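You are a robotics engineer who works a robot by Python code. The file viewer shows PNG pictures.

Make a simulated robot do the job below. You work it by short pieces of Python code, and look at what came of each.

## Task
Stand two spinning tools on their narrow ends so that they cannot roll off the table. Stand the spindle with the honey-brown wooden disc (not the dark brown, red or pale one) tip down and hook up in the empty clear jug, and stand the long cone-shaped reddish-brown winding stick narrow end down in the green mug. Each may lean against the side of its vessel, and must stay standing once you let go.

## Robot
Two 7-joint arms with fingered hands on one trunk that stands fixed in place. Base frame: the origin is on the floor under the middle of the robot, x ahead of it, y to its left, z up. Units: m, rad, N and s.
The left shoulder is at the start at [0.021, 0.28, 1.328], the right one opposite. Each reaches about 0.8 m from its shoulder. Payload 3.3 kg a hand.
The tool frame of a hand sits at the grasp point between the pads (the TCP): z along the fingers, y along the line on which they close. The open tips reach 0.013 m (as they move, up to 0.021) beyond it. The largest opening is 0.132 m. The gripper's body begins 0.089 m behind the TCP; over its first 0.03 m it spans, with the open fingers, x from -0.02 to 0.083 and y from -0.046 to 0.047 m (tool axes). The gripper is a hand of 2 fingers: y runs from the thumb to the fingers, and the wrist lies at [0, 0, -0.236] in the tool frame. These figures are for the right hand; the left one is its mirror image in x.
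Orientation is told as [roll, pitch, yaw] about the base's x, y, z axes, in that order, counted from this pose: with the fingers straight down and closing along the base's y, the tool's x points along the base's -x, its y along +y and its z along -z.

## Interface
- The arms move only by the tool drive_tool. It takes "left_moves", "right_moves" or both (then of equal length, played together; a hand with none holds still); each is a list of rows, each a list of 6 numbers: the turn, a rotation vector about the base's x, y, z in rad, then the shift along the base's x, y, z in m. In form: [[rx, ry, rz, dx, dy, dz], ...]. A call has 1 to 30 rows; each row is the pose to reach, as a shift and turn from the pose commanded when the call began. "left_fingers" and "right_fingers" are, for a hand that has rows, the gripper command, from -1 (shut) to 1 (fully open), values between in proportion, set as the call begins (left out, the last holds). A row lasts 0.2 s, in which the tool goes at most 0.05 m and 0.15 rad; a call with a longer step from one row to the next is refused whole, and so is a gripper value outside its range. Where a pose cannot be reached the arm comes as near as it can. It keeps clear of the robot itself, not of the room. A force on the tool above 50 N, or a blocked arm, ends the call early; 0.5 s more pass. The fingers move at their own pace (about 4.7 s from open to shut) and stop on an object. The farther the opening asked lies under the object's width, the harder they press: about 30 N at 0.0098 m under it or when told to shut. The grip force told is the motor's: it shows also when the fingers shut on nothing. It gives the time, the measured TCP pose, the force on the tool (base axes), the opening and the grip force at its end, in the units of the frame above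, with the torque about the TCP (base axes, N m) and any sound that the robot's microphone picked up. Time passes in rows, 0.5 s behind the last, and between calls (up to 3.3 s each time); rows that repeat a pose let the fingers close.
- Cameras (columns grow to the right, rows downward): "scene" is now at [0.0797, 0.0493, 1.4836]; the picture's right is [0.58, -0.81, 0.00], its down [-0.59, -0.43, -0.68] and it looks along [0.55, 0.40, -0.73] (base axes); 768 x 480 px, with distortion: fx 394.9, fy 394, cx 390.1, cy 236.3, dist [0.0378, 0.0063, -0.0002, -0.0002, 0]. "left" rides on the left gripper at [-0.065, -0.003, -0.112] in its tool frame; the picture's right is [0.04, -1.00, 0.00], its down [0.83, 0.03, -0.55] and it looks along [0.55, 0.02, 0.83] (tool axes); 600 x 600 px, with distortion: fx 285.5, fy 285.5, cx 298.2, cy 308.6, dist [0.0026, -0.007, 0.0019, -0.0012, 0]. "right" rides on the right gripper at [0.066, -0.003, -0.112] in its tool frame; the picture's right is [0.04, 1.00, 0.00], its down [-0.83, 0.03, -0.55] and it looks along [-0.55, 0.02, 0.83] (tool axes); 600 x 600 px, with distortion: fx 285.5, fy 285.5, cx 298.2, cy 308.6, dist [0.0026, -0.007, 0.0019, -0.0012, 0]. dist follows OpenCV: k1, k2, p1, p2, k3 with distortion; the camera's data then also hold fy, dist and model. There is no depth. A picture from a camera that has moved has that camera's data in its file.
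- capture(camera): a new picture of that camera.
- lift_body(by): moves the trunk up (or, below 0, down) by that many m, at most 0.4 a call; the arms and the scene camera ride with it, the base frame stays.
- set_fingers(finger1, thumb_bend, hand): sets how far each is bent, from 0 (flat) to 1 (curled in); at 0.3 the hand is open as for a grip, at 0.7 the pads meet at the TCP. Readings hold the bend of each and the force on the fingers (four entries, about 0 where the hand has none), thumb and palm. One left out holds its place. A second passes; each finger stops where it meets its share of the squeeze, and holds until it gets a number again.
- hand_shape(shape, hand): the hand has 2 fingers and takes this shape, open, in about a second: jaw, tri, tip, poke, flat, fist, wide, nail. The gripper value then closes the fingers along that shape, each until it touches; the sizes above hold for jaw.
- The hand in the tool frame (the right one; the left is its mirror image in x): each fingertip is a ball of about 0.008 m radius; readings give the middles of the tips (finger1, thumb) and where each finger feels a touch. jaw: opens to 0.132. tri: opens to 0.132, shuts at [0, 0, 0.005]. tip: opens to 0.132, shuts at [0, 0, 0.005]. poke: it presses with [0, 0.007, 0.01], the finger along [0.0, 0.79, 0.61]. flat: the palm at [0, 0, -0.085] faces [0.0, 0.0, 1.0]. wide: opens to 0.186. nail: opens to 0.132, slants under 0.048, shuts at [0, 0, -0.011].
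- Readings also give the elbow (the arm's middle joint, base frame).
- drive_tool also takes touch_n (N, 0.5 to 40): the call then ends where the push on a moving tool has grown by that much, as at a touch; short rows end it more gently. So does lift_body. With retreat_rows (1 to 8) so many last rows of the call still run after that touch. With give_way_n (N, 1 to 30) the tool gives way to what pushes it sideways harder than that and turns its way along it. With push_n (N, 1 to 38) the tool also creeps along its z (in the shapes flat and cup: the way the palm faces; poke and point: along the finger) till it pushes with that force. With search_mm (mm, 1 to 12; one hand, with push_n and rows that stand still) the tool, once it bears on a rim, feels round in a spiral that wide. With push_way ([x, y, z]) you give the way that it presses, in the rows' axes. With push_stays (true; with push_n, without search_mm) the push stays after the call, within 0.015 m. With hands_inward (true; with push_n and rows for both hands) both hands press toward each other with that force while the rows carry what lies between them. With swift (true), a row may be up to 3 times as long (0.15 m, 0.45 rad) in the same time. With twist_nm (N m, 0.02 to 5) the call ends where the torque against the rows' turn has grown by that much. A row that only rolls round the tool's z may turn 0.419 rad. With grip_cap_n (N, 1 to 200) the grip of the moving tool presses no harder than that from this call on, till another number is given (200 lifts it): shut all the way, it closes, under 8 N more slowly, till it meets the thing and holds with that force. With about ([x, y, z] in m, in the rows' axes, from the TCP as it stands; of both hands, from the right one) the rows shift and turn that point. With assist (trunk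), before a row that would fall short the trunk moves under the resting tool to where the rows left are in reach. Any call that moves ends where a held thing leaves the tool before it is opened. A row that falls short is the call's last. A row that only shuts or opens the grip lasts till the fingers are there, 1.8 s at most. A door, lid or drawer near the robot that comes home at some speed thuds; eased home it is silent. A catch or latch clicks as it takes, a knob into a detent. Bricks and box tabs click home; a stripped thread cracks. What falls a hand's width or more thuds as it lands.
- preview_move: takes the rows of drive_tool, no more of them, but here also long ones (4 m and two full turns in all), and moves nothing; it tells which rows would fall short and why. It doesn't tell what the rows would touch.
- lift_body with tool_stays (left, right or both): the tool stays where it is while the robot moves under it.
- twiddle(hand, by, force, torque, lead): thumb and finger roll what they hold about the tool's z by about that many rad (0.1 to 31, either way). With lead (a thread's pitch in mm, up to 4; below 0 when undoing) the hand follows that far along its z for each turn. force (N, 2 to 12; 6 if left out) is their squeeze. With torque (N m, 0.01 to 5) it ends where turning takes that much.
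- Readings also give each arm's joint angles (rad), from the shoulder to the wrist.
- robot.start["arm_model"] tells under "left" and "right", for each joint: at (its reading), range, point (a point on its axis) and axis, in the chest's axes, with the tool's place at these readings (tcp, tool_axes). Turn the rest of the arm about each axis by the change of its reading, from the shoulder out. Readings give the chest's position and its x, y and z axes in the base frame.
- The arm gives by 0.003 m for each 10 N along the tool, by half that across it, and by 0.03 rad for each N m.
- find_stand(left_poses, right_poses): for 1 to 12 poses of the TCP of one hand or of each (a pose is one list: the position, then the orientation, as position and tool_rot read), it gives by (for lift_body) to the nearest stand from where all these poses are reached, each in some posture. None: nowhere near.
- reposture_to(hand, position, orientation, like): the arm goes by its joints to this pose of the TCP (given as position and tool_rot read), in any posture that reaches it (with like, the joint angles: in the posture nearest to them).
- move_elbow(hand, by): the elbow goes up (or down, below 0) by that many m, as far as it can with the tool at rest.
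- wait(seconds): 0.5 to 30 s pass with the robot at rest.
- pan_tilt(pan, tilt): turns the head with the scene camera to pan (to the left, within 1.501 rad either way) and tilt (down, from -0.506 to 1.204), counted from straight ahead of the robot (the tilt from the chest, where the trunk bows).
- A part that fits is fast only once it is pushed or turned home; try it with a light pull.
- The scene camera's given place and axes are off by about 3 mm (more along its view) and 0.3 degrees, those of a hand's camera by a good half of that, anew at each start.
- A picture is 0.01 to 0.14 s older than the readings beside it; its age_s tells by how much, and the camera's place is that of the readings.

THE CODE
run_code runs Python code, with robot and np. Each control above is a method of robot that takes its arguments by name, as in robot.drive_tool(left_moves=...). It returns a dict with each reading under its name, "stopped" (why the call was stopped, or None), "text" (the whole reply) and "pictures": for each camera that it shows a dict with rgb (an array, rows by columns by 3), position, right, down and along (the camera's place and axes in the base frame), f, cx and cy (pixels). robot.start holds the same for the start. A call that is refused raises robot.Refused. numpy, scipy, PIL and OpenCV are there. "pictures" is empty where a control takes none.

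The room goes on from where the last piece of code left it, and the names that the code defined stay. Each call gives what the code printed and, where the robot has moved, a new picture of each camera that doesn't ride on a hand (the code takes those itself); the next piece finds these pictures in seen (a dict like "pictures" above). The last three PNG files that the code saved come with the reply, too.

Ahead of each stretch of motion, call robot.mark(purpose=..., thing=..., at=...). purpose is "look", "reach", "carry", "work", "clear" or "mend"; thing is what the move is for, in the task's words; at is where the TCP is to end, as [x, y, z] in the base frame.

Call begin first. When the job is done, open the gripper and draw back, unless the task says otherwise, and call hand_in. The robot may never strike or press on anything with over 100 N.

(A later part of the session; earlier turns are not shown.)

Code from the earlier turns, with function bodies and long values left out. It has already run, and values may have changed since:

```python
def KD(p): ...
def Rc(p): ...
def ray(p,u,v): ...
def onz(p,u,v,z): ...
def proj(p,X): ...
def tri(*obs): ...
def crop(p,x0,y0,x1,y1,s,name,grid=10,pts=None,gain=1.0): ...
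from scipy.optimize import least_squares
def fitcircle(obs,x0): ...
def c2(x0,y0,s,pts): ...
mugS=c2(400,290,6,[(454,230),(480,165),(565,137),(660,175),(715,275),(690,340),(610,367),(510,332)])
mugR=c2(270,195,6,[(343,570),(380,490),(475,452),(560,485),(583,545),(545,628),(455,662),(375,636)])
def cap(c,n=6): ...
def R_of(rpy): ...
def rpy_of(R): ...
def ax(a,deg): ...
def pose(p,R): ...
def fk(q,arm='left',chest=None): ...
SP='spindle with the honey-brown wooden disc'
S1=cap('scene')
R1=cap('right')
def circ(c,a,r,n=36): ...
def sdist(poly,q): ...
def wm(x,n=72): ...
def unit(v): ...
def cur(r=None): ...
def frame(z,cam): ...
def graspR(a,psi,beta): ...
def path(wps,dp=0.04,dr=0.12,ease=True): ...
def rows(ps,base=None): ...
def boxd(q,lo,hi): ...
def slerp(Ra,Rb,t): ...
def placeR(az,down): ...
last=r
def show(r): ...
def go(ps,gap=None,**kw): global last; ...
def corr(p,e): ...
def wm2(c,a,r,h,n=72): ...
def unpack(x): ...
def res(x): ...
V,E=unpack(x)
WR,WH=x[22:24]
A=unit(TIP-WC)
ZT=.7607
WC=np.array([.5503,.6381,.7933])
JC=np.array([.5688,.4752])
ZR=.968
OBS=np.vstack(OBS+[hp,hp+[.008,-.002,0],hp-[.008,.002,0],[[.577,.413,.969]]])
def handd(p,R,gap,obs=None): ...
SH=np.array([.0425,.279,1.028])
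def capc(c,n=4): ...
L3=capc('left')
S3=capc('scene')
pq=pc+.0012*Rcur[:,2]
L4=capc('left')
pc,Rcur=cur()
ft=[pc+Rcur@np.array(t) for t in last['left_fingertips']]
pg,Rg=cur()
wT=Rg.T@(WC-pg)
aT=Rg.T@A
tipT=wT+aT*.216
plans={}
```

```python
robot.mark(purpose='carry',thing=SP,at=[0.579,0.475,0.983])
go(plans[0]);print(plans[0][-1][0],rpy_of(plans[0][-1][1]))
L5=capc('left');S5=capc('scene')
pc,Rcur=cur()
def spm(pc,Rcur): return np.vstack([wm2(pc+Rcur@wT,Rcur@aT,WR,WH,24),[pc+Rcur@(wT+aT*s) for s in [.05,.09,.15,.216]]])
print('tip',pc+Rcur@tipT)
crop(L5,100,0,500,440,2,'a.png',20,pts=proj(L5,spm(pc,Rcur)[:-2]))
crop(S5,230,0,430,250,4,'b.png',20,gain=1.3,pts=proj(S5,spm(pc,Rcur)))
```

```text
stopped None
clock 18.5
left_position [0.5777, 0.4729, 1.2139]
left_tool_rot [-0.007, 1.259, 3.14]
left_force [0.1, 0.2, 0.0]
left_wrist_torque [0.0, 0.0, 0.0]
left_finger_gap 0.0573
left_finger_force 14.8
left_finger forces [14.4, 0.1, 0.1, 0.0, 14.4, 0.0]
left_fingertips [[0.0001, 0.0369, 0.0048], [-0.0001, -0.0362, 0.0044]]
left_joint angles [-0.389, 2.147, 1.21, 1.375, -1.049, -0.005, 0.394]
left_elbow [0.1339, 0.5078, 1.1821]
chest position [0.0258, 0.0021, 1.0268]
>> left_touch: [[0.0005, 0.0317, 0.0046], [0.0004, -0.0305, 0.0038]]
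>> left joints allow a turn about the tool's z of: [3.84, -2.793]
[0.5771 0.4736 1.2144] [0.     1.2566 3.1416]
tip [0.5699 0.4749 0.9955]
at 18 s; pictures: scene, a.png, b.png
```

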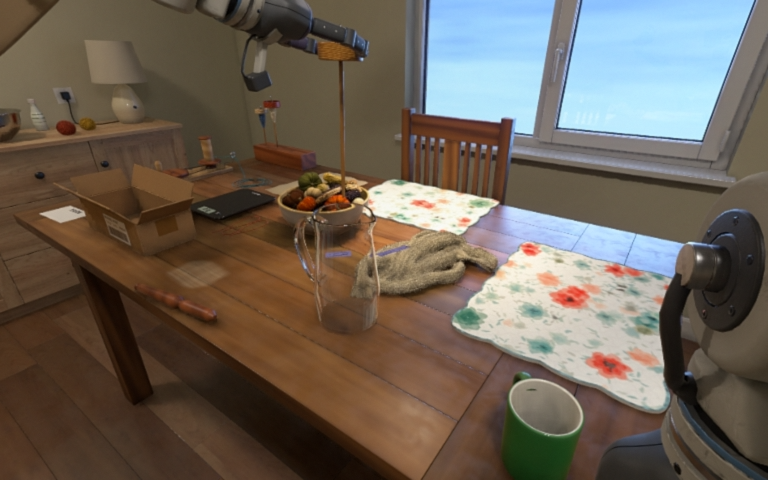

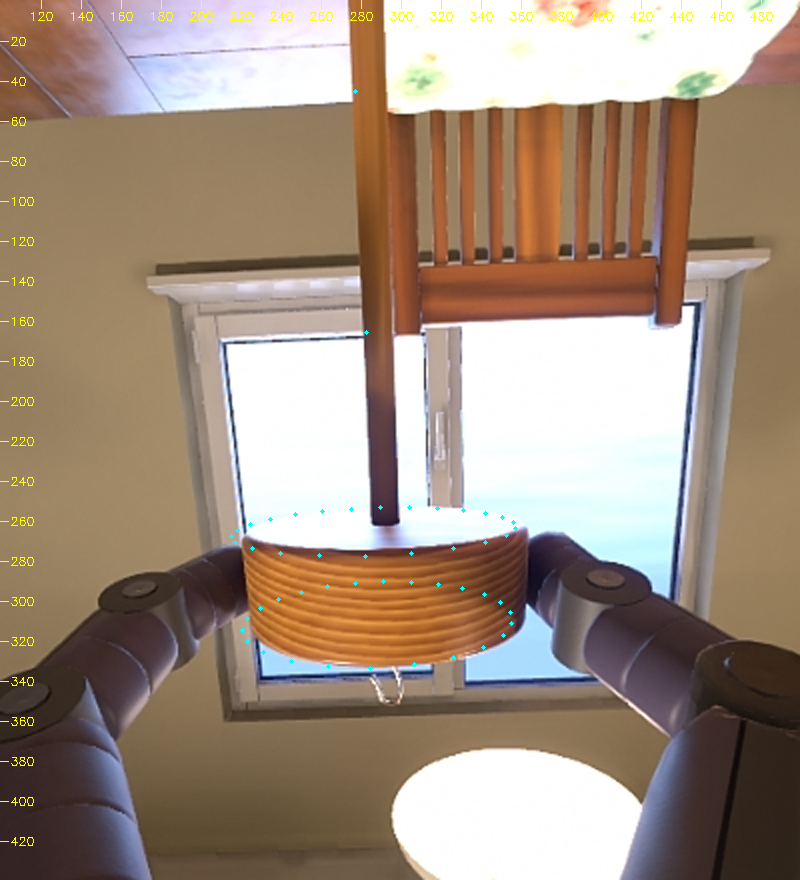

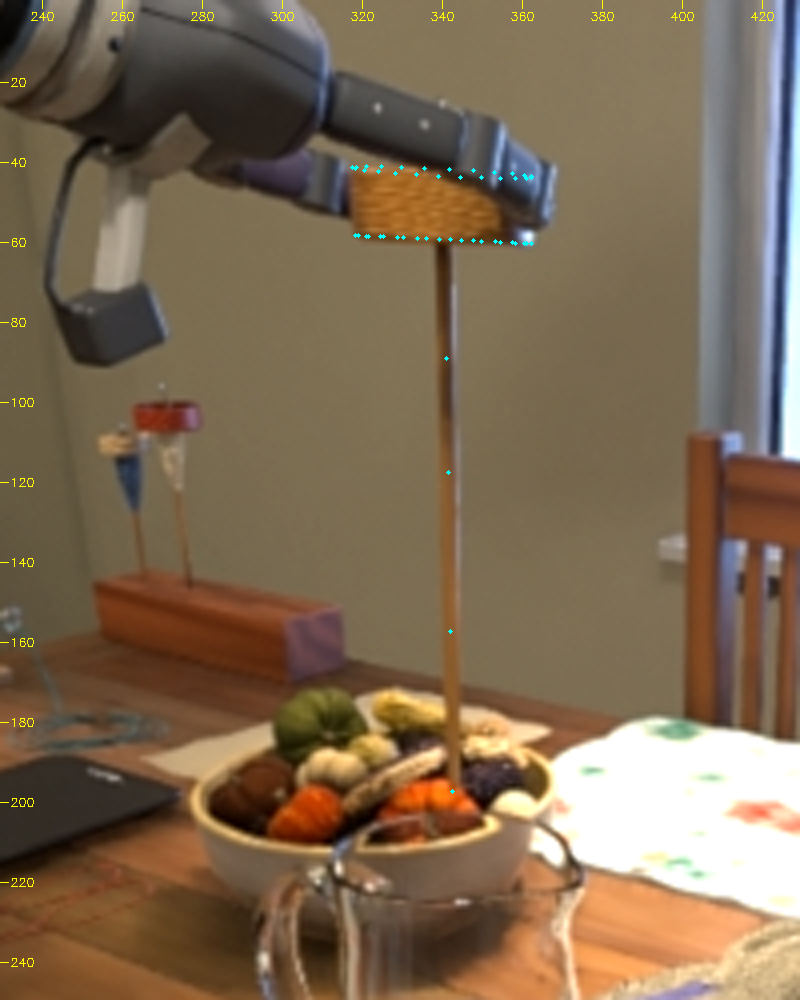

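```python
wT=np.array([-.0015,-.0005,.0035]);aT=unit([-.9654,-.006,.2608]);tipT=wT+aT*.216
Re=placeR(0,25);u=np.array([1.,0,0])
pe=np.r_[JC,.994]+.013*u-Re@wT
dn=path([cur(),(pe,Re)],dp=.035)
r=go(dn)
if r['stopped'] is None:
    S6=capc('scene');pc,Rcur=cur();print('tip',pc+Rcur@tipT,'disc',pc+Rcur@wT)
    crop(S6,270,160,400,345,6,'b.png',10,gain=1.3,pts=proj(S6,np.vstack([pc+Rcur@tipT,circ([*JC,ZR],[0,0,1],.0493,24)])))
```

```text
stopped None
clock 20.8
left_position [0.5805, 0.4757, 0.9959]
left_tool_rot [0.006, 1.132, -3.137]
left_force [-0.5, 0.0, 0.4]
left_wrist_torque [0.01, -0.02, 0.03]
left_finger_gap 0.0573
left_finger_force 15.3
left_finger forces [14.4, 0.0, 0.0, 0.1, 14.4, 0.0]
left_fingertips [[0.0001, 0.0369, 0.0048], [-0.0001, -0.0362, 0.0044]]
left_joint angles [-0.686, 1.831, 1.077, 1.817, -0.766, -0.269, 0.415]
left_elbow [0.1191, 0.5567, 1.0859]
chest position [0.0242, 0.0023, 1.0279]
>> left_touch: [[-0.0004, 0.0323, 0.0035], [0.0, -0.0315, 0.004]]
>> left joints allow a turn about the tool's z of: [3.491, -2.618]
tip [0.5454 0.477  0.7804] disc [0.583  0.4762 0.9931]
at 21 s; pictures: scene, b.png
```

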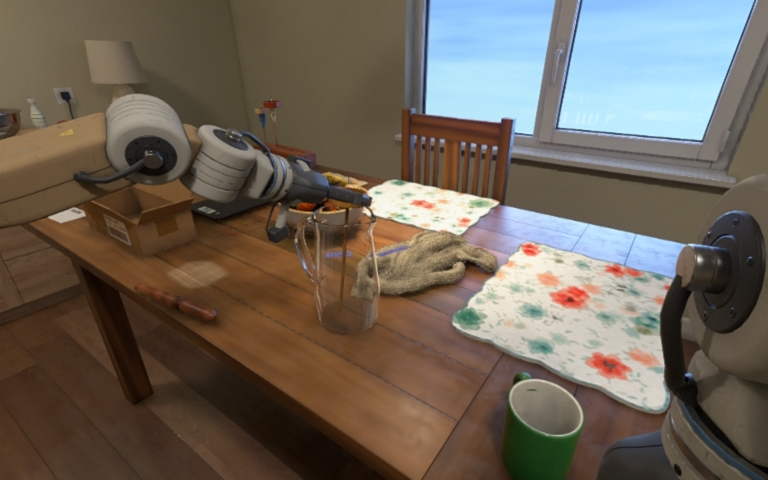

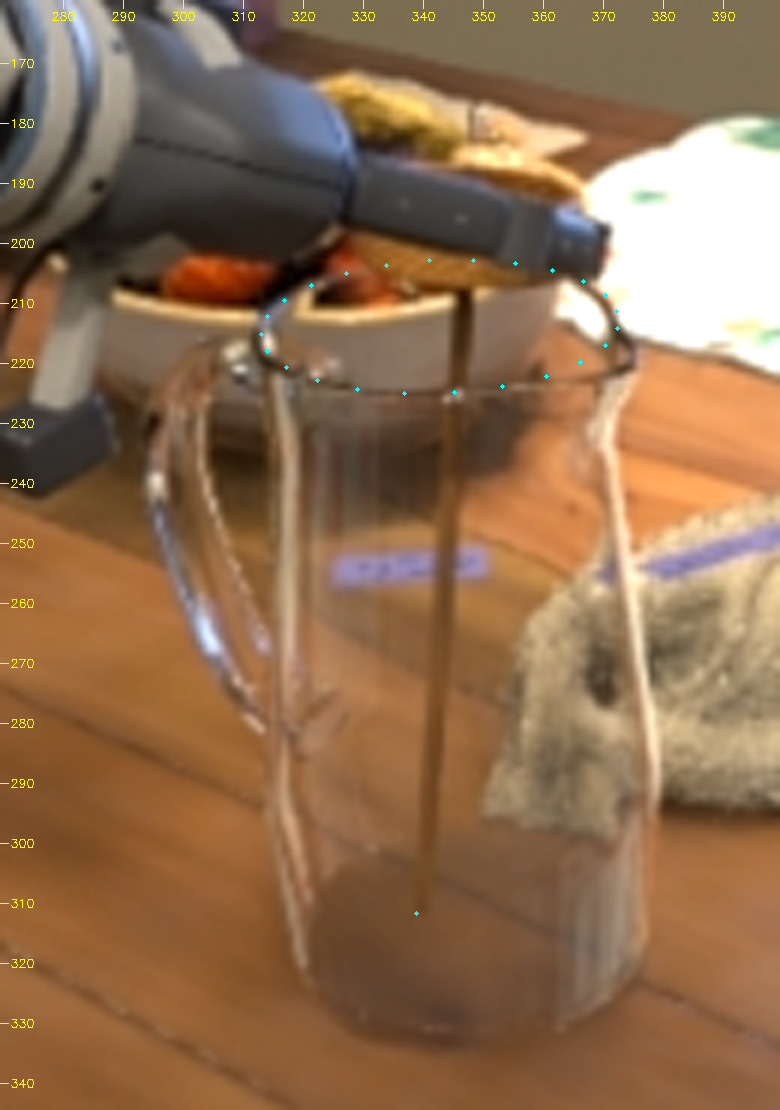

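```python
pc,Rcur=cur()
r=go([(pc+np.array([-.0005,-.0005,-.019])*k/8,Rcur) for k in range(1,9)],touch_n=1.5)
S6=capc('scene');L6=capc('left');pc,Rcur=cur();print('tip',pc+Rcur@tipT,'disc',pc+Rcur@wT)
crop(S6,270,160,400,345,6,'b.png',10,gain=1.3,pts=proj(S6,np.vstack([pc+Rcur@tipT,circ([*JC,ZR],[0,0,1],.0493,24)])))
crop(L6,100,0,500,440,2,'a.png',20,pts=proj(L6,np.vstack([spm(pc,Rcur)[:-2],circ([*JC,ZR],[0,0,1],.0493,36)])))
```

```text
stopped stopped in row 8 (left hand): the force on the tool changed by as much as was asked; the commanded pose now lies on the row's line, as far along as the tool got
clock 22.8
left_position [0.579, 0.4755, 0.9834]
left_tool_rot [0.006, 1.132, -3.135]
left_force [0.4, -0.3, 0.7]
left_wrist_torque [-0.01, -0.02, -0.01]
left_finger_gap 0.0573
left_finger_force 15.1
left_finger forces [14.3, 0.0, 0.0, 0.0, 14.3, 0.0]
left_fingertips [[0.0001, 0.0369, 0.0048], [-0.0001, -0.0362, 0.0044]]
left_joint angles [-0.707, 1.817, 1.054, 1.834, -0.726, -0.288, 0.405]
left_elbow [0.1193, 0.5568, 1.0812]
chest position [0.0241, 0.0022, 1.0279]
>> left_touch: [[-0.0003, 0.032, 0.0033], [-0.0001, -0.0311, 0.0037]]
>> left joints allow a turn about the tool's z of: [3.491, -2.618]
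>> stopped in row 8 (left hand): the force on the tool changed by as much as was asked; the commanded pose now lies on the row's line, as far along as the tool got
tip [0.5439 0.4767 0.7679] disc [0.5815 0.476  0.9806]
at 23 s; pictures: scene, b.png, a.png
```

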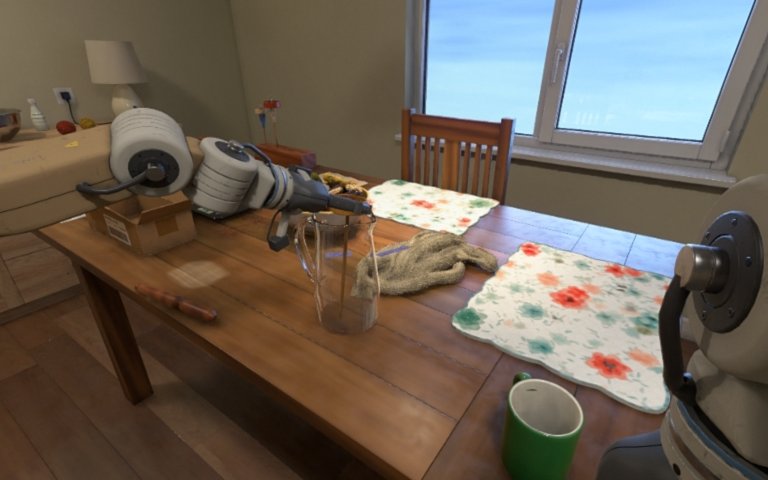

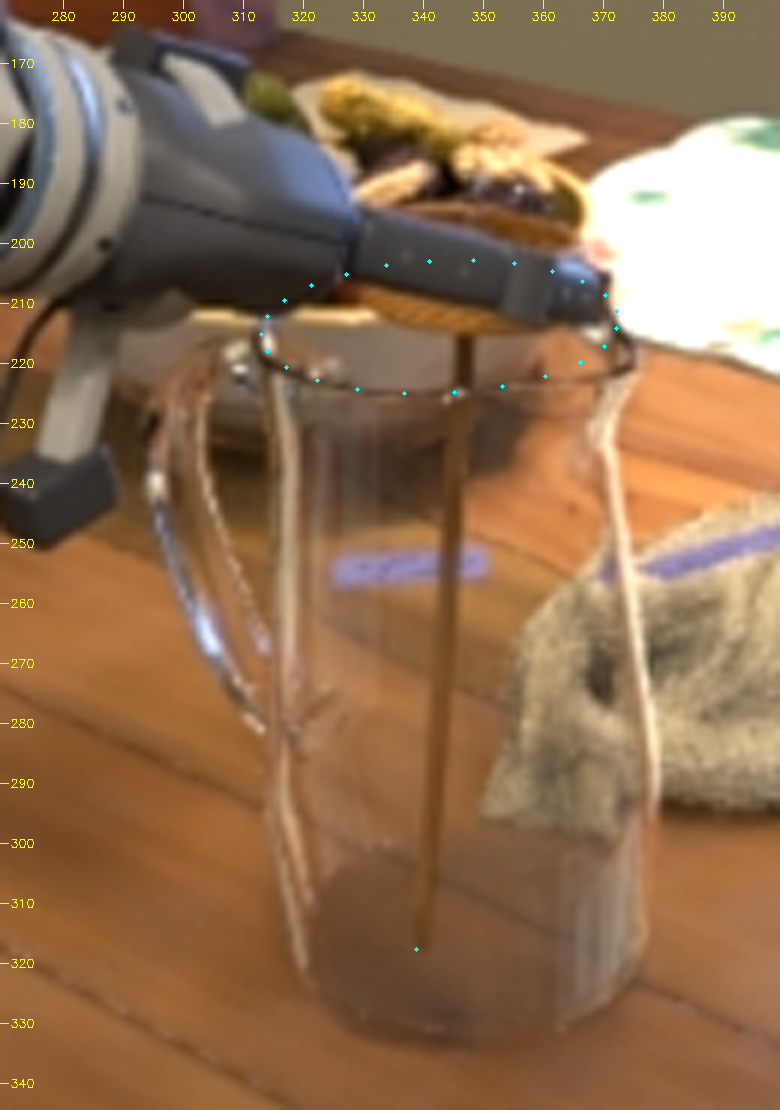

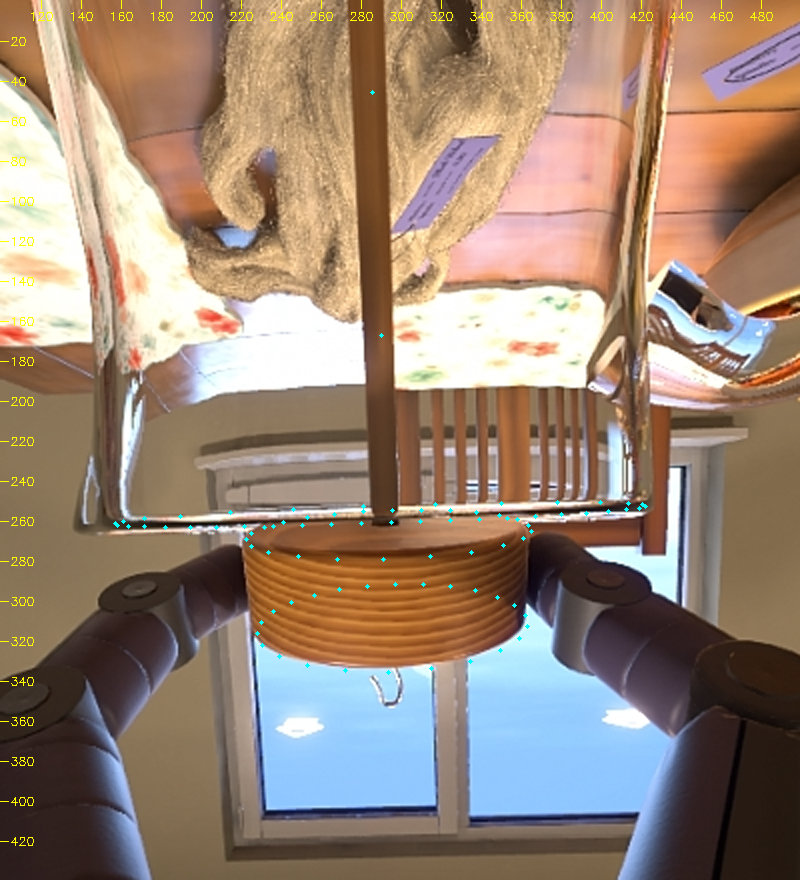

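```python
pc,Rcur=cur();pback=pc-.10*Rcur[:,2]
robot.mark(purpose='clear',thing=SP,at=[float(v) for v in pback])
r=go([(pc,Rcur)],gap=.084)
S7=capc('scene');L7=capc('left');pc,Rcur=cur()
crop(S7,270,160,400,345,6,'b.png',10,gain=1.3,pts=proj(S7,np.vstack([pc+Rcur@tipT])))
crop(L7,100,0,500,440,2,'a.png',20)
crop(S7,115,265,235,335,10,'c.png',10,gain=1.3)
```

```text
stopped None
clock 24.0
left_position [0.5788, 0.4754, 0.9833]
left_tool_rot [0.006, 1.131, -3.135]
left_force [-0.5, -0.2, -0.8]
left_wrist_torque [-0.01, -0.01, -0.01]
left_finger_gap 0.0823
left_finger_force 0.0
left_finger forces [0.0, 0.1, 0.0, 0.0, 0.0, 0.0]
left_fingertips [[-0.0006, 0.0498, 0.0047], [0.0006, -0.0509, 0.0053]]
left_joint angles [-0.705, 1.815, 1.056, 1.836, -0.728, -0.288, 0.405]
left_elbow [0.1193, 0.5568, 1.0812]
chest position [0.0241, 0.0023, 1.0279]
>> left_mean force: [0.03, 0.05, 0.28]
>> left joints allow a turn about the tool's z of: [3.491, -2.618]
at 24 s; pictures: scene, b.png, a.png, c.png
```

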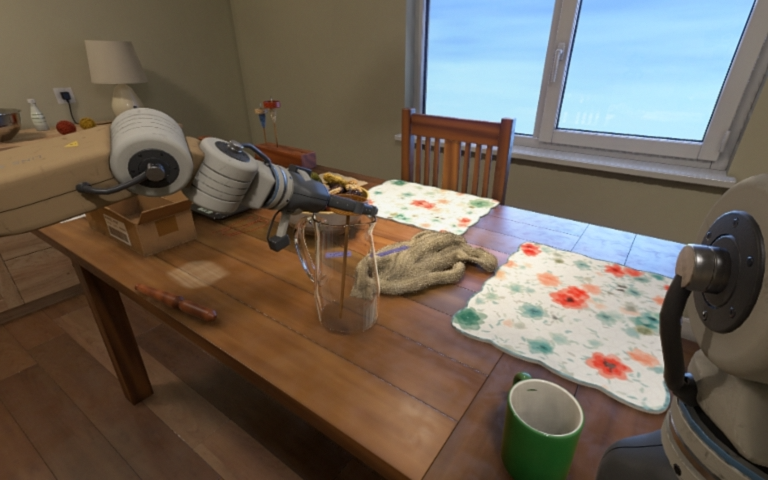

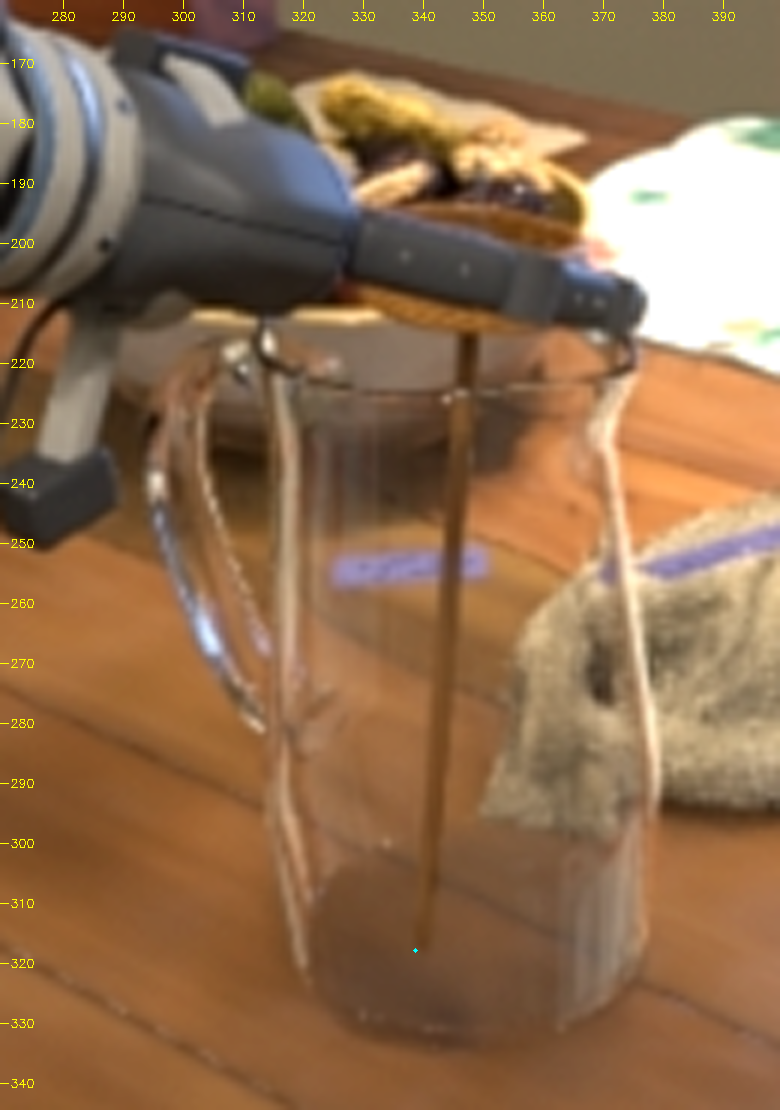

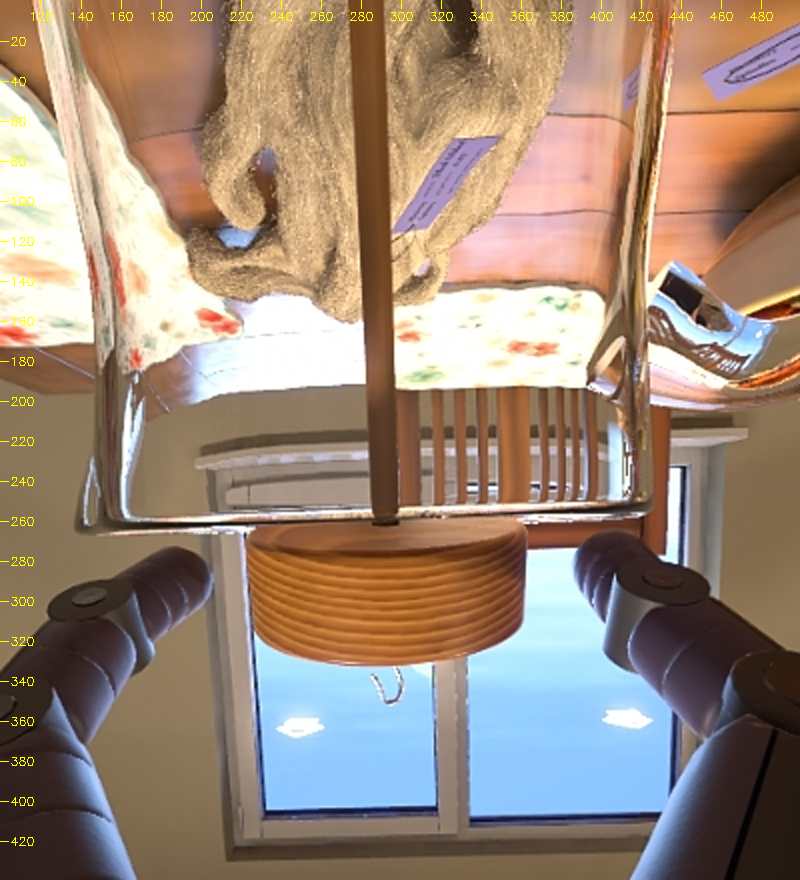

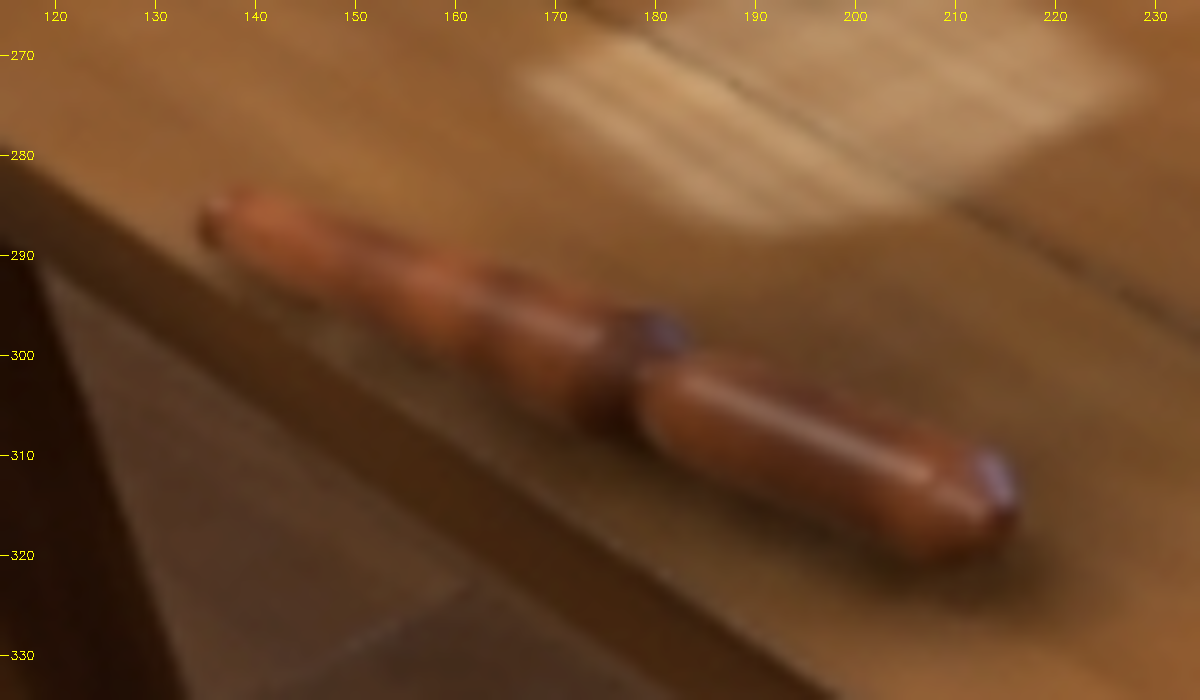

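```python
crop(V['L2'],0,0,130,260,4,'a.png',10)
crop(V['L0'],0,45,145,110,9,'b.png',10)
crop(V['S0'],185,205,275,260,13,'c.png',10,gain=1.3)
```

```text
at 24 s; pictures: a.png, b.png, c.png
```

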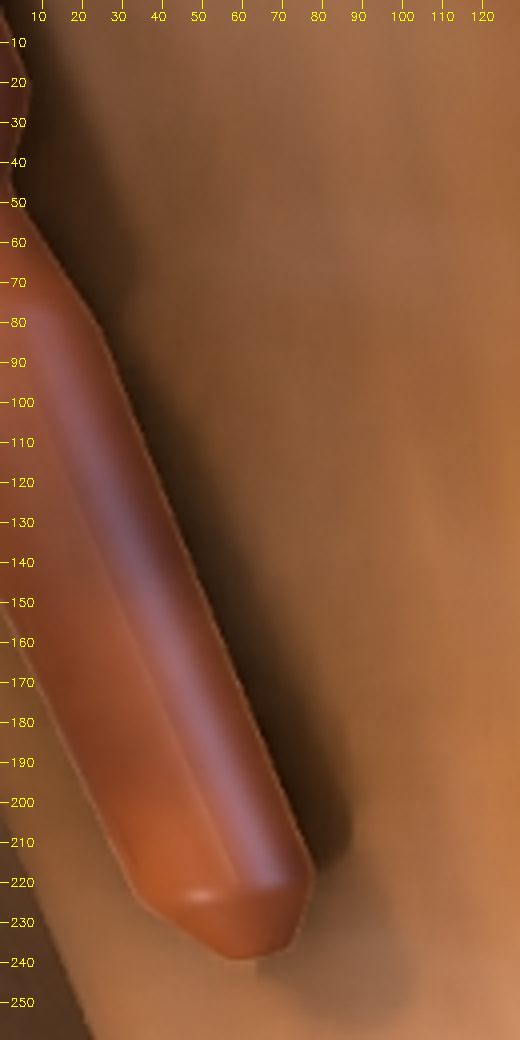

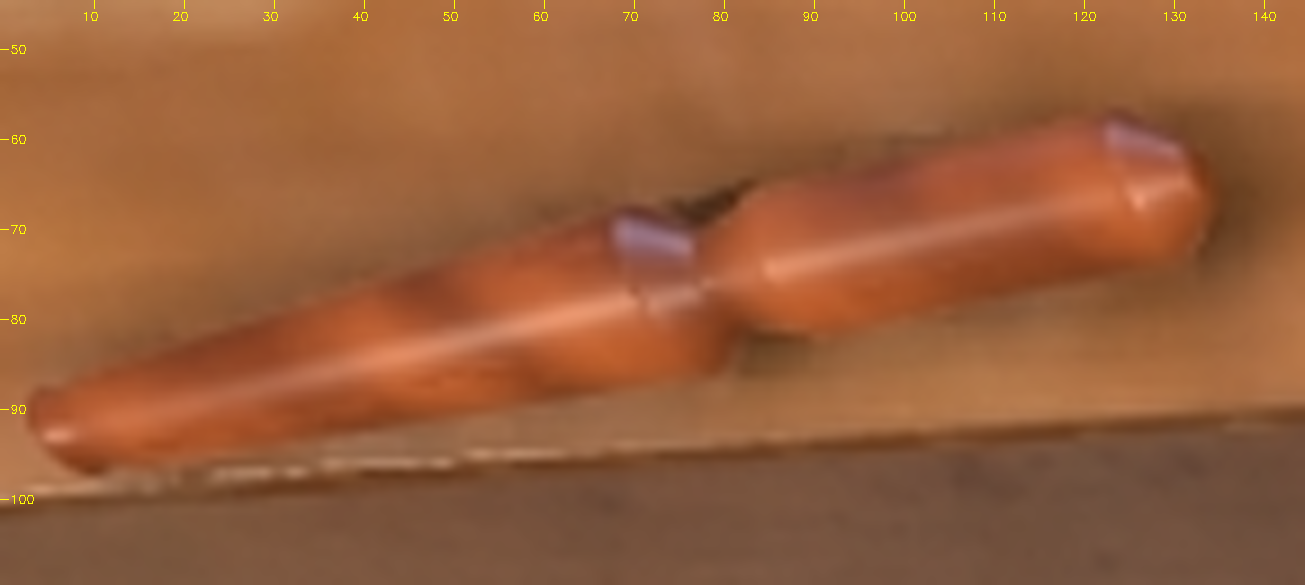

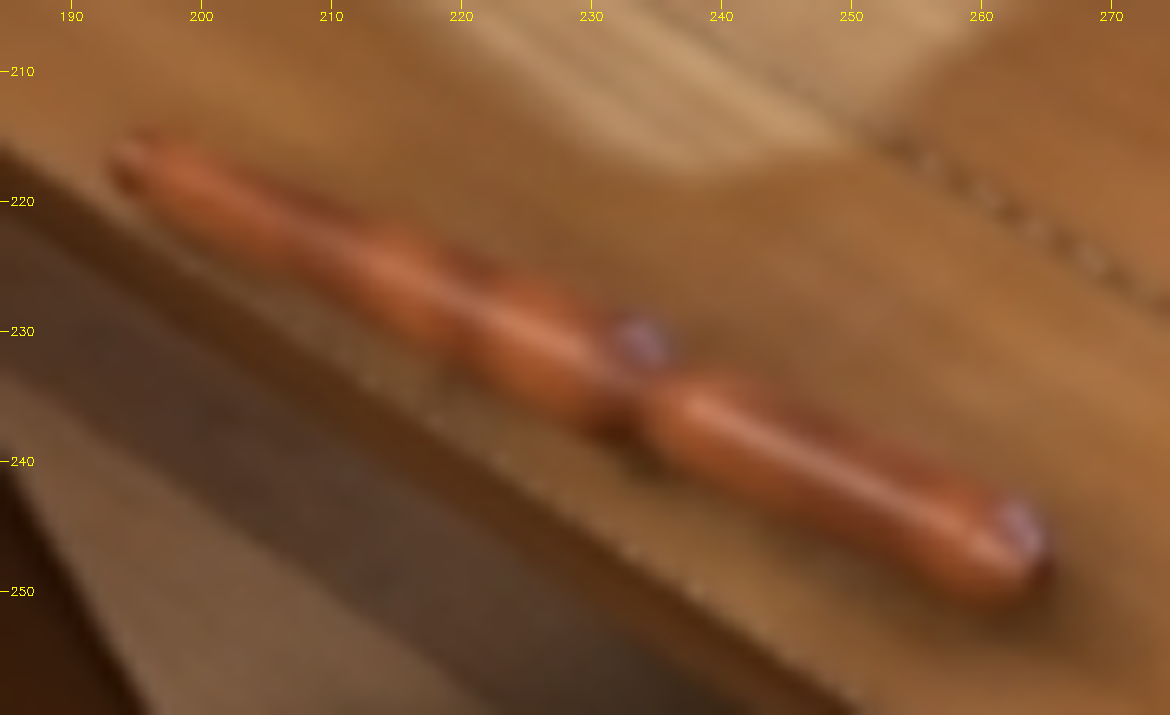

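```python
HO=[(V['L2'],c2(0,0,4,[(20,215),(100,328),(200,590),(313,878),(293,945),(240,960),(180,927),(135,893),(70,755),(2,612)])),
    (V['L0'],c2(0,45,9,[(755,188),(1000,138),(1110,114),(1190,150),(1213,200),(1175,258),(1000,297),(820,337)])),
    (S7,c2(115,265,10,[(720,356),(980,440),(1018,500),(990,550),(930,567),(800,512),(670,445)])),
    (V['S0'],c2(185,205,13,[(740,372),(1020,490),(1052,555),(990,607),(850,540),(680,465)]))]
CO=[(V['L2'],c2(0,0,4,[(2,10),(30,85),(15,150)])),
    (V['L0'],c2(0,45,9,[(28,420),(45,388),(300,310),(625,207),(700,377),(400,425),(95,475),(50,455)])),
    (S7,c2(115,265,10,[(198,222),(240,187),(450,252),(665,310),(600,440),(400,340),(215,250)])),
    (V['S0'],c2(185,205,13,[(108,165),(150,132),(400,222),(650,312),(600,443),(400,335),(130,200)]))]
def stk(x,n=48):
    P0,P1=x[:3],x[3:6];Ls=np.linalg.norm(P1-P0);a=(P1-P0)/Ls
    s1,s2,s3,s4,r0,r1,r2,r3,r4,r5=x[6:]
    H=[(0,r0),(s1,r1),(s2,r2),(s3,r3)];C=[(s3,r3),(s4,r4),(Ls-.006,r5),(Ls,r5*.5)]
    return [np.vstack([circ(P0+a*s,a,r_,n) for s,r_ in Q]) for Q in (H,C)]
xs0=np.array([.409,.652,.781,.385,.89,.77,.01,.085,.098,.11,.005,.0135,.014,.009,.017,.009])
def rs(x):
    H,C=stk(x);return np.r_[np.concatenate([sdist(proj(p,H),q) for p,q in HO]+[sdist(proj(p,C),q) for p,q in CO])/.6,(x-xs0)[6:]/.005]
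r=least_squares(rs,xs0,x_scale=.001);XS=r.x;print(XS,np.linalg.norm(XS[:3]-XS[3:6]));print(np.round(r.fun,1))
H,C=stk(XS);print(H[:,2].min(),C[:,2].min())
LS=np.linalg.norm(XS[:3]-XS[3:6])
ss=np.linspace(0,LS,500);rr=np.interp(ss,[0,*XS[6:10],LS-.006,LS],[*XS[10:16],XS[15]/2]);print('com',(ss*rr**2).sum()/(rr**2).sum(),'vol',np.pi*(rr**2).mean()*LS*1e6)
crop(S7,480,355,610,480,7,'a.png',10,gain=1.3)
crop(corr(S1,E['S']),475,185,590,300,8,'b.png',10,gain=1.3)
crop(corr(R1,E['R']),330,335,445,465,7,'c.png',10,gain=1.3)
print('box',onz(V['S0'],190,183,ZT),onz(V['S0'],226,164,ZT))
```

```text
[0.4089 0.6523 0.776  0.3822 0.8882 0.7734 0.0108 0.08   0.0912 0.1088 0.0039 0.0108 0.0115 0.0087 0.0119 0.0056] 0.23748355113900865
[ -0.2   2.8   0.1   0.7  -0.1  -0.4   0.6   0.8  -0.4  -1.3  -1.6  -2.3  -2.1  -1.2   1.1   0.7   0.1  -0.3  -1.5   1.3  -0.2  -0.5   0.2  -0.2
  -1.7   0.4   2.    0.1  -1.   -2.4  -1.7  12.6   3.1 -18.1  -1.8   1.9   0.6   1.3   1.8   0.8   0.7  -2.4  -0.3  -0.9  -0.8   1.3   2.    1.3
   2.1  -0.5   0.8   1.4   2.5   0.2  -0.7   0.7   0.2  -1.   -1.4  -0.2  -0.2  -0.5  -0.5  -0.1  -1.   -0.7]
0.7635971951925856 0.7628922633121086
com 0.10122483446919069 vol 69.62083882285408
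box [0.4668 1.027  0.7607] [0.5845 1.0181 0.7607]
at 24 s; pictures: a.png, b.png, c.png
```

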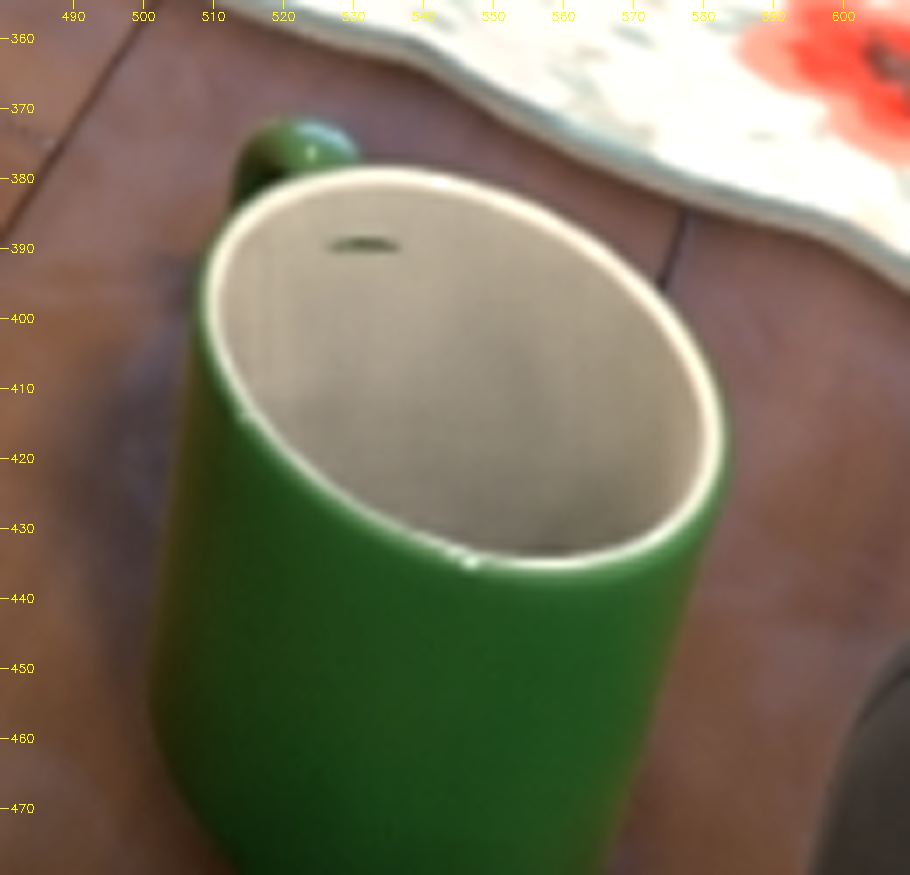

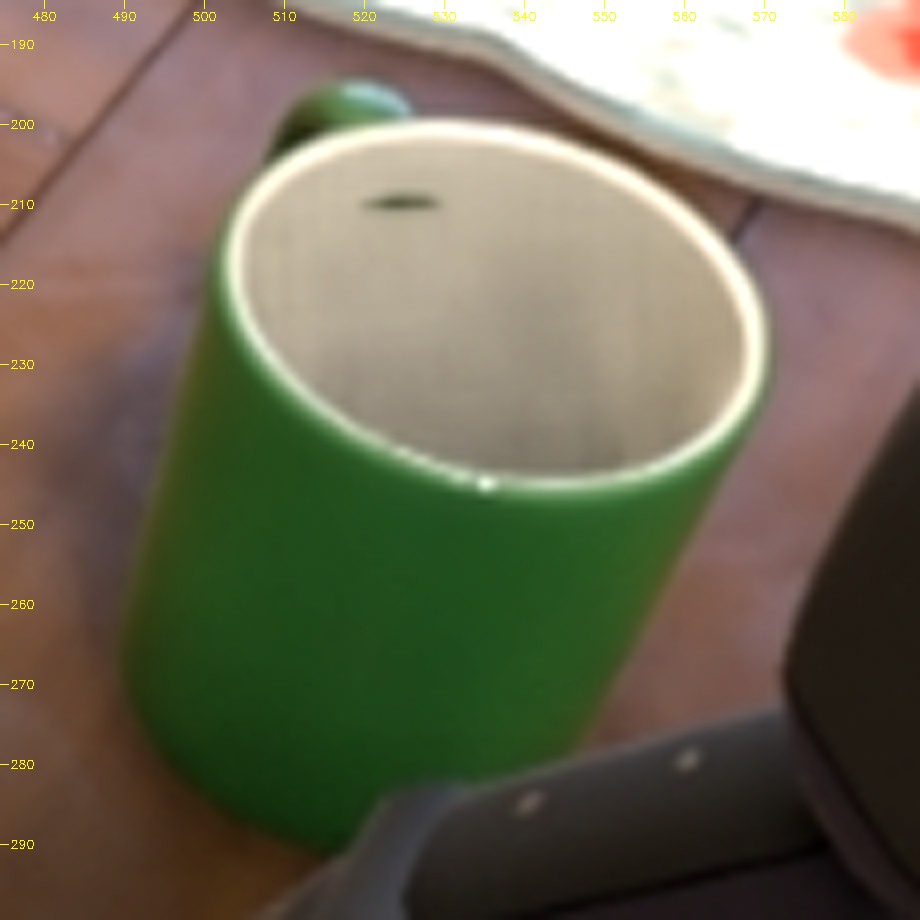

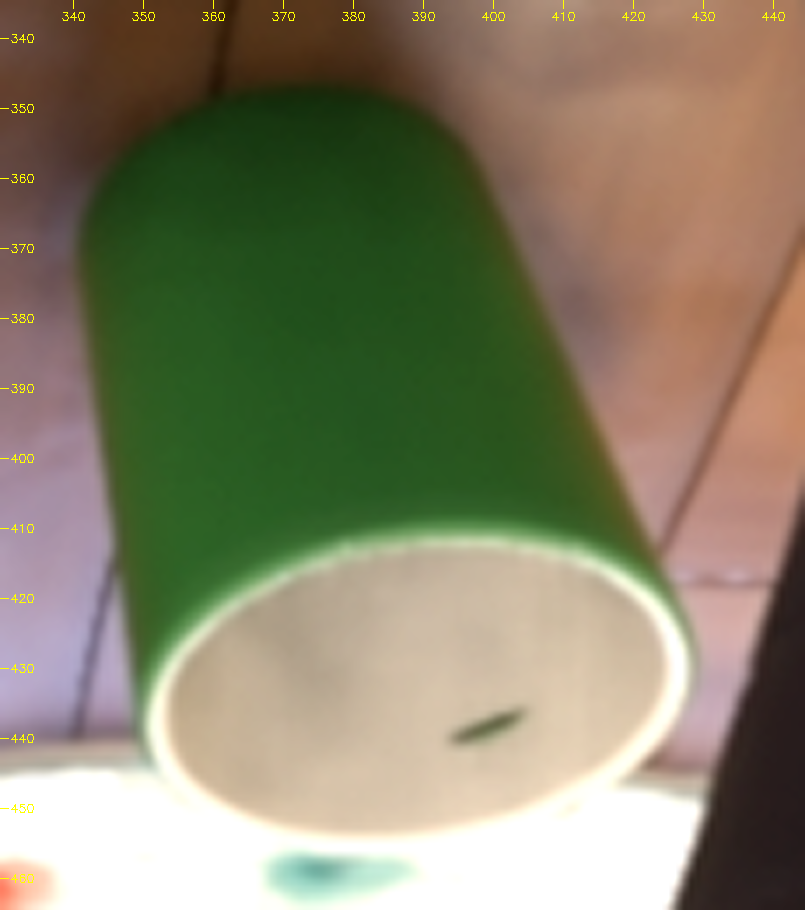

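```python
CO=CO[1:]
r=least_squares(rs,xs0,x_scale=.001);XS=r.x;LS=np.linalg.norm(XS[:3]-XS[3:6]);print(XS,LS);print(np.round(r.fun,1))
H,C=stk(XS);print(H[:,2].min(),C[:,2].min())
ss=np.linspace(0,LS,500);rr=np.interp(ss,[0,*XS[6:10],LS-.006,LS],[*XS[10:16],XS[15]/2]);print('com',(ss*rr**2).sum()/(rr**2).sum(),'vol',np.pi*(rr**2).mean()*LS*1e6)
m7=c2(480,355,7,[(208,300),(250,210),(385,176),(550,215),(680,325),(714,435),(665,530),(550,564),(380,520),(247,412)])
m1=c2(475,185,8,[(232,265),(290,170),(445,129),(620,170),(735,270),(754,340),(700,445),(550,485),(380,445),(265,355)])
mr=c2(330,335,7,[(156,715),(215,617),(350,550),(470,541),(610,575),(679,665),(580,790),(370,837),(220,805)])
R1c=corr(R1,E['R'])
mg=fitcircle([(V['S0'],*q) for q in mugS]+[(V['R0'],*q) for q in mugR]+[(S7,*q) for q in m7]+[(V['S1'],*q) for q in m1]+[(R1c,*q) for q in mr],[.5,.1,.85,.04]);print(mg)
print('mark',tri((S7,*c2(480,355,7,[(363,245)])[0]),(V['S1'],*c2(475,185,8,[(402,202)])[0]),(R1c,*c2(330,335,7,[(488,727)])[0]),(V['S0'],*c2(400,290,6,[(550,170)])[0])))
MC=mg[0][:2];ZM=mg[0][2]
pts=np.vstack([circ([*MC,ZM],[0,0,1],.036,36),circ([*MC,ZT+.007],[0,0,1],.034,36),circ([*MC,ZT+.003],[0,0,1],.039,36)])
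crop(V['S0'],455,295,535,385,10,'a.png',10,gain=2,pts=proj(V['S0'],pts))
crop(V['R0'],310,240,385,315,12,'b.png',10,gain=2,pts=proj(V['R0'],pts))
```

```text
[0.4088 0.6525 0.7766 0.3836 0.8877 0.7697 0.0107 0.0791 0.0972 0.1073 0.0043 0.0108 0.0113 0.0061 0.0131 0.0066] 0.23657119164768786
[ 0.1  1.4 -0.4  1.  -0.2  0.1 -0.2 -0.  -0.1  0.1 -1.6 -2.4 -2.1 -1.   1.1  0.8  0.5  0.5 -0.7  1.1 -0.3 -0.3  0.5 -0.  -1.2  0.8  1.8 -0.1 -0.9
 -2.3 -1.3 -0.9  0.1 -1.3  0.1  0.2  0.1  0.4 -0.7  0.6  0.1 -0.8  0.3  0.2 -0.3  0.3  0.7  1.4  1.1  1.6 -0.5 -1.6 -0.2  0.1 -1.2 -0.2 -0.5 -0.1
 -0.5 -0.5 -0.6 -0.8 -0.5]
0.7630359272468817 0.7604189633813977
com 0.10758843560867717 vol 75.11528247190007
(array([0.4763, 0.1013, 0.8594, 0.0373]), np.float64(0.004504453324175088))
mark (array([0.504 , 0.1222, 0.845 ]), [0.0017, 0.0017, 0.0024, 0.0013])
at 24 s; pictures: a.png, b.png
```

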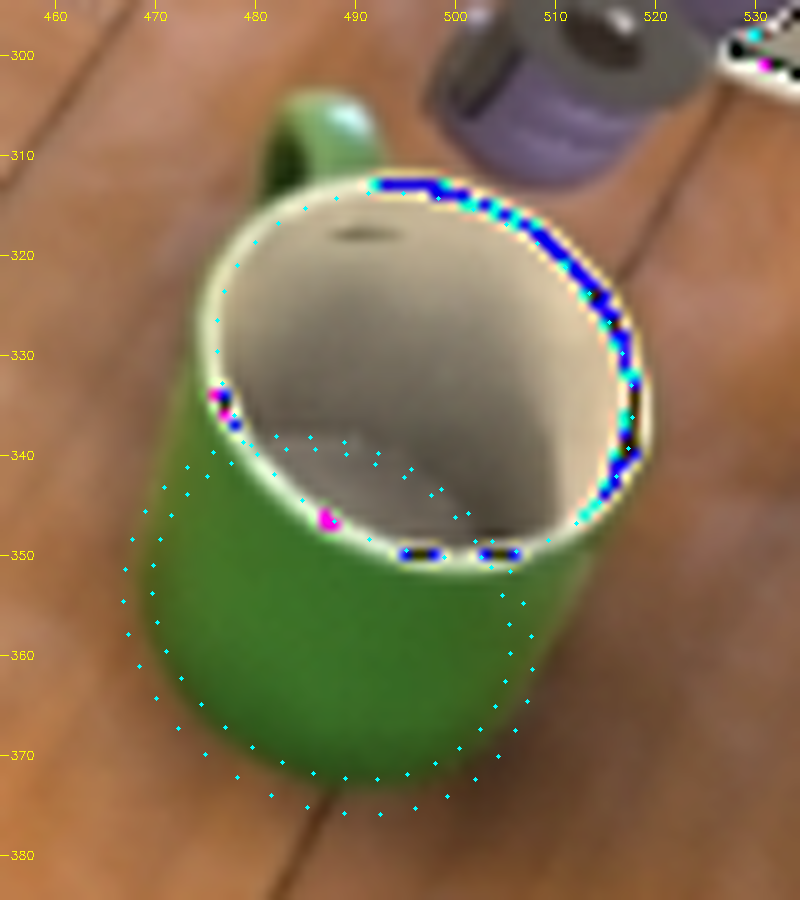

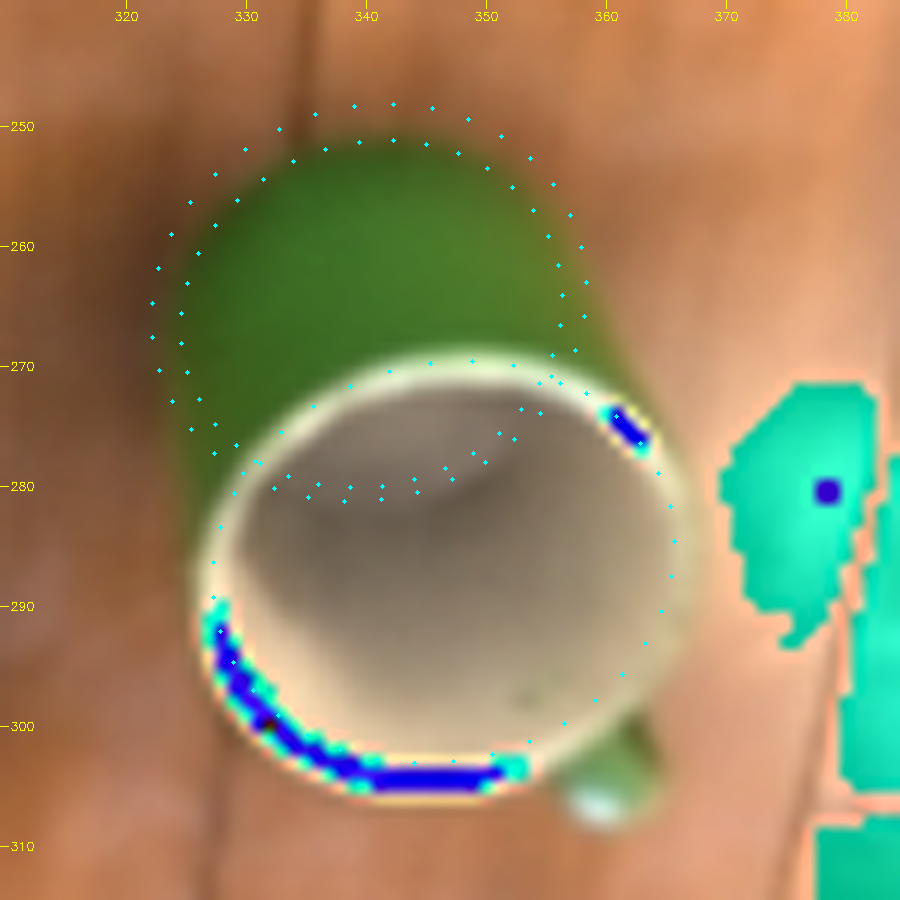

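```python
MC=np.array([.477,.1018]);ZM=.859
P0s,P1s=XS[:3],XS[3:6];AS=unit(P1s-P0s);SG=.067;G=P0s+AS*SG
pc,Rcur=cur();pback=pc-.085*Rcur[:,2]
back=path([(pc,Rcur),(pback,Rcur)],dp=.035)
for beta in [20,28]:
  Rg2=graspR(AS,0,beta);pg2=G-.004*Rg2[:,2];ppre2=pg2-.075*Rg2[:,2]
  ap2=path([(pback,Rcur),(np.array([.44,.58,.975]),slerp(Rcur,Rg2,.5)),(ppre2,Rg2)])
  print(beta,pg2,len(ap2),np.min([handd(*x,.1) for x in ap2],0),np.linalg.norm(pg2-.236*Rg2[:,2]-SH))
  print(robot.preview_move(left_moves=rows(back+ap2+[(pg2,Rg2)]))['text'].split('\n')[0])
  tT=Rg2.T@(P1s-pg2)
  for az in [-50,-35,-20]:
    u=np.array([np.cos(np.radians(az)),np.sin(np.radians(az)),0])
    Ra=placeR(az,beta+18);pa=np.r_[MC,ZM+.025]-.008*u-Ra@tT
    Re=placeR(az,beta+27);pe=np.r_[MC,.770]-.027*u-Re@tT
    tr=path([(pg2,Rg2),(pg2+[0,-.01,.06],Rg2),(np.array([.375,.50,1.02]),slerp(Rg2,Ra,.45)),(np.array([.43,.26,1.07]),slerp(Rg2,Ra,.8)),(pa,Ra)])
    allp=back[-1:]+ap2[2::2]+[ap2[-1],(pg2,Rg2)]+tr[2::2]+[tr[-1],(pe,Re)]
    print('  ',az,len(tr),len(allp),pa,pe,robot.preview_move(left_moves=rows(allp))['text'].split('\n')[0])
```

```text
20 [0.4018 0.7179 0.7785] 19 [0.033 0.111 0.127] 0.5184576598139544
every row is in reach
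   -50 23 25 [0.5035 0.0702 1.0477] [0.5074 0.0656 0.924 ] left hand would fall short: row 25 (row 25: joint 2 at its end (1 is at the shoulder); short by 0.061 m and 0.087 rad; another posture of the arm reaches the last pose; with assist the robot looks for a place from which the rows are in reach)
   -35 23 25 [0.5108 0.0781 1.0477] [0.5157 0.0747 0.924 ] left hand would fall short: row 23, 24, 25 (row 23: joint 2 at its end (1 is at the shoulder); short by 0.024 m and 0.035 rad; another posture of the arm reaches the last pose; with assist the robot looks for a place from which the rows are in reach)
   -20 22 24 [0.5158 0.0877 1.0477] [0.5214 0.0856 0.924 ] left hand would fall short: row 22, 23, 24 (row 22: joint 2 at its end (1 is at the shoulder); short by 0.057 m and 0.087 rad; another posture of the arm reaches the last pose; with assist the robot looks for a place from which the rows are in reach)
28 [0.4018 0.7174 0.7783] 20 [0.033 0.094 0.109] 0.5005086637393896
every row is in reach
   -50 23 25 [0.5038 0.0699 1.0481] [0.5077 0.0653 0.9244] left hand would fall short: row 16, 17, 22, 23, 24, 25 (row 16: joint 2, 5 at its end (1 is at the shoulder); short by 0.02 m and 0.052 rad; another posture of the arm reaches the last pose; with assist the robot looks for a place from which the rows are in reach)
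   -35 23 25 [0.5111 0.0779 1.0481] [0.5161 0.0744 0.9244] left hand would fall short: row 22, 23, 24, 25 (row 22: joint 2 at its end (1 is at the shoulder); short by 0.038 m and 0.052 rad; another posture of the arm reaches the last pose; with assist the robot looks for a place from which the rows are in reach)
   -20 22 24 [0.5161 0.0876 1.0481] [0.5218 0.0855 0.9244] left hand would fall short: row 21, 22, 23, 24 (row 21: joint 2, 5 at its end (1 is at the shoulder); short by 0.032 m and 0.052 rad; another posture of the arm reaches the last pose; with assist the robot looks for a place from which the rows are in reach)
at 24 s; pictures: scene
```

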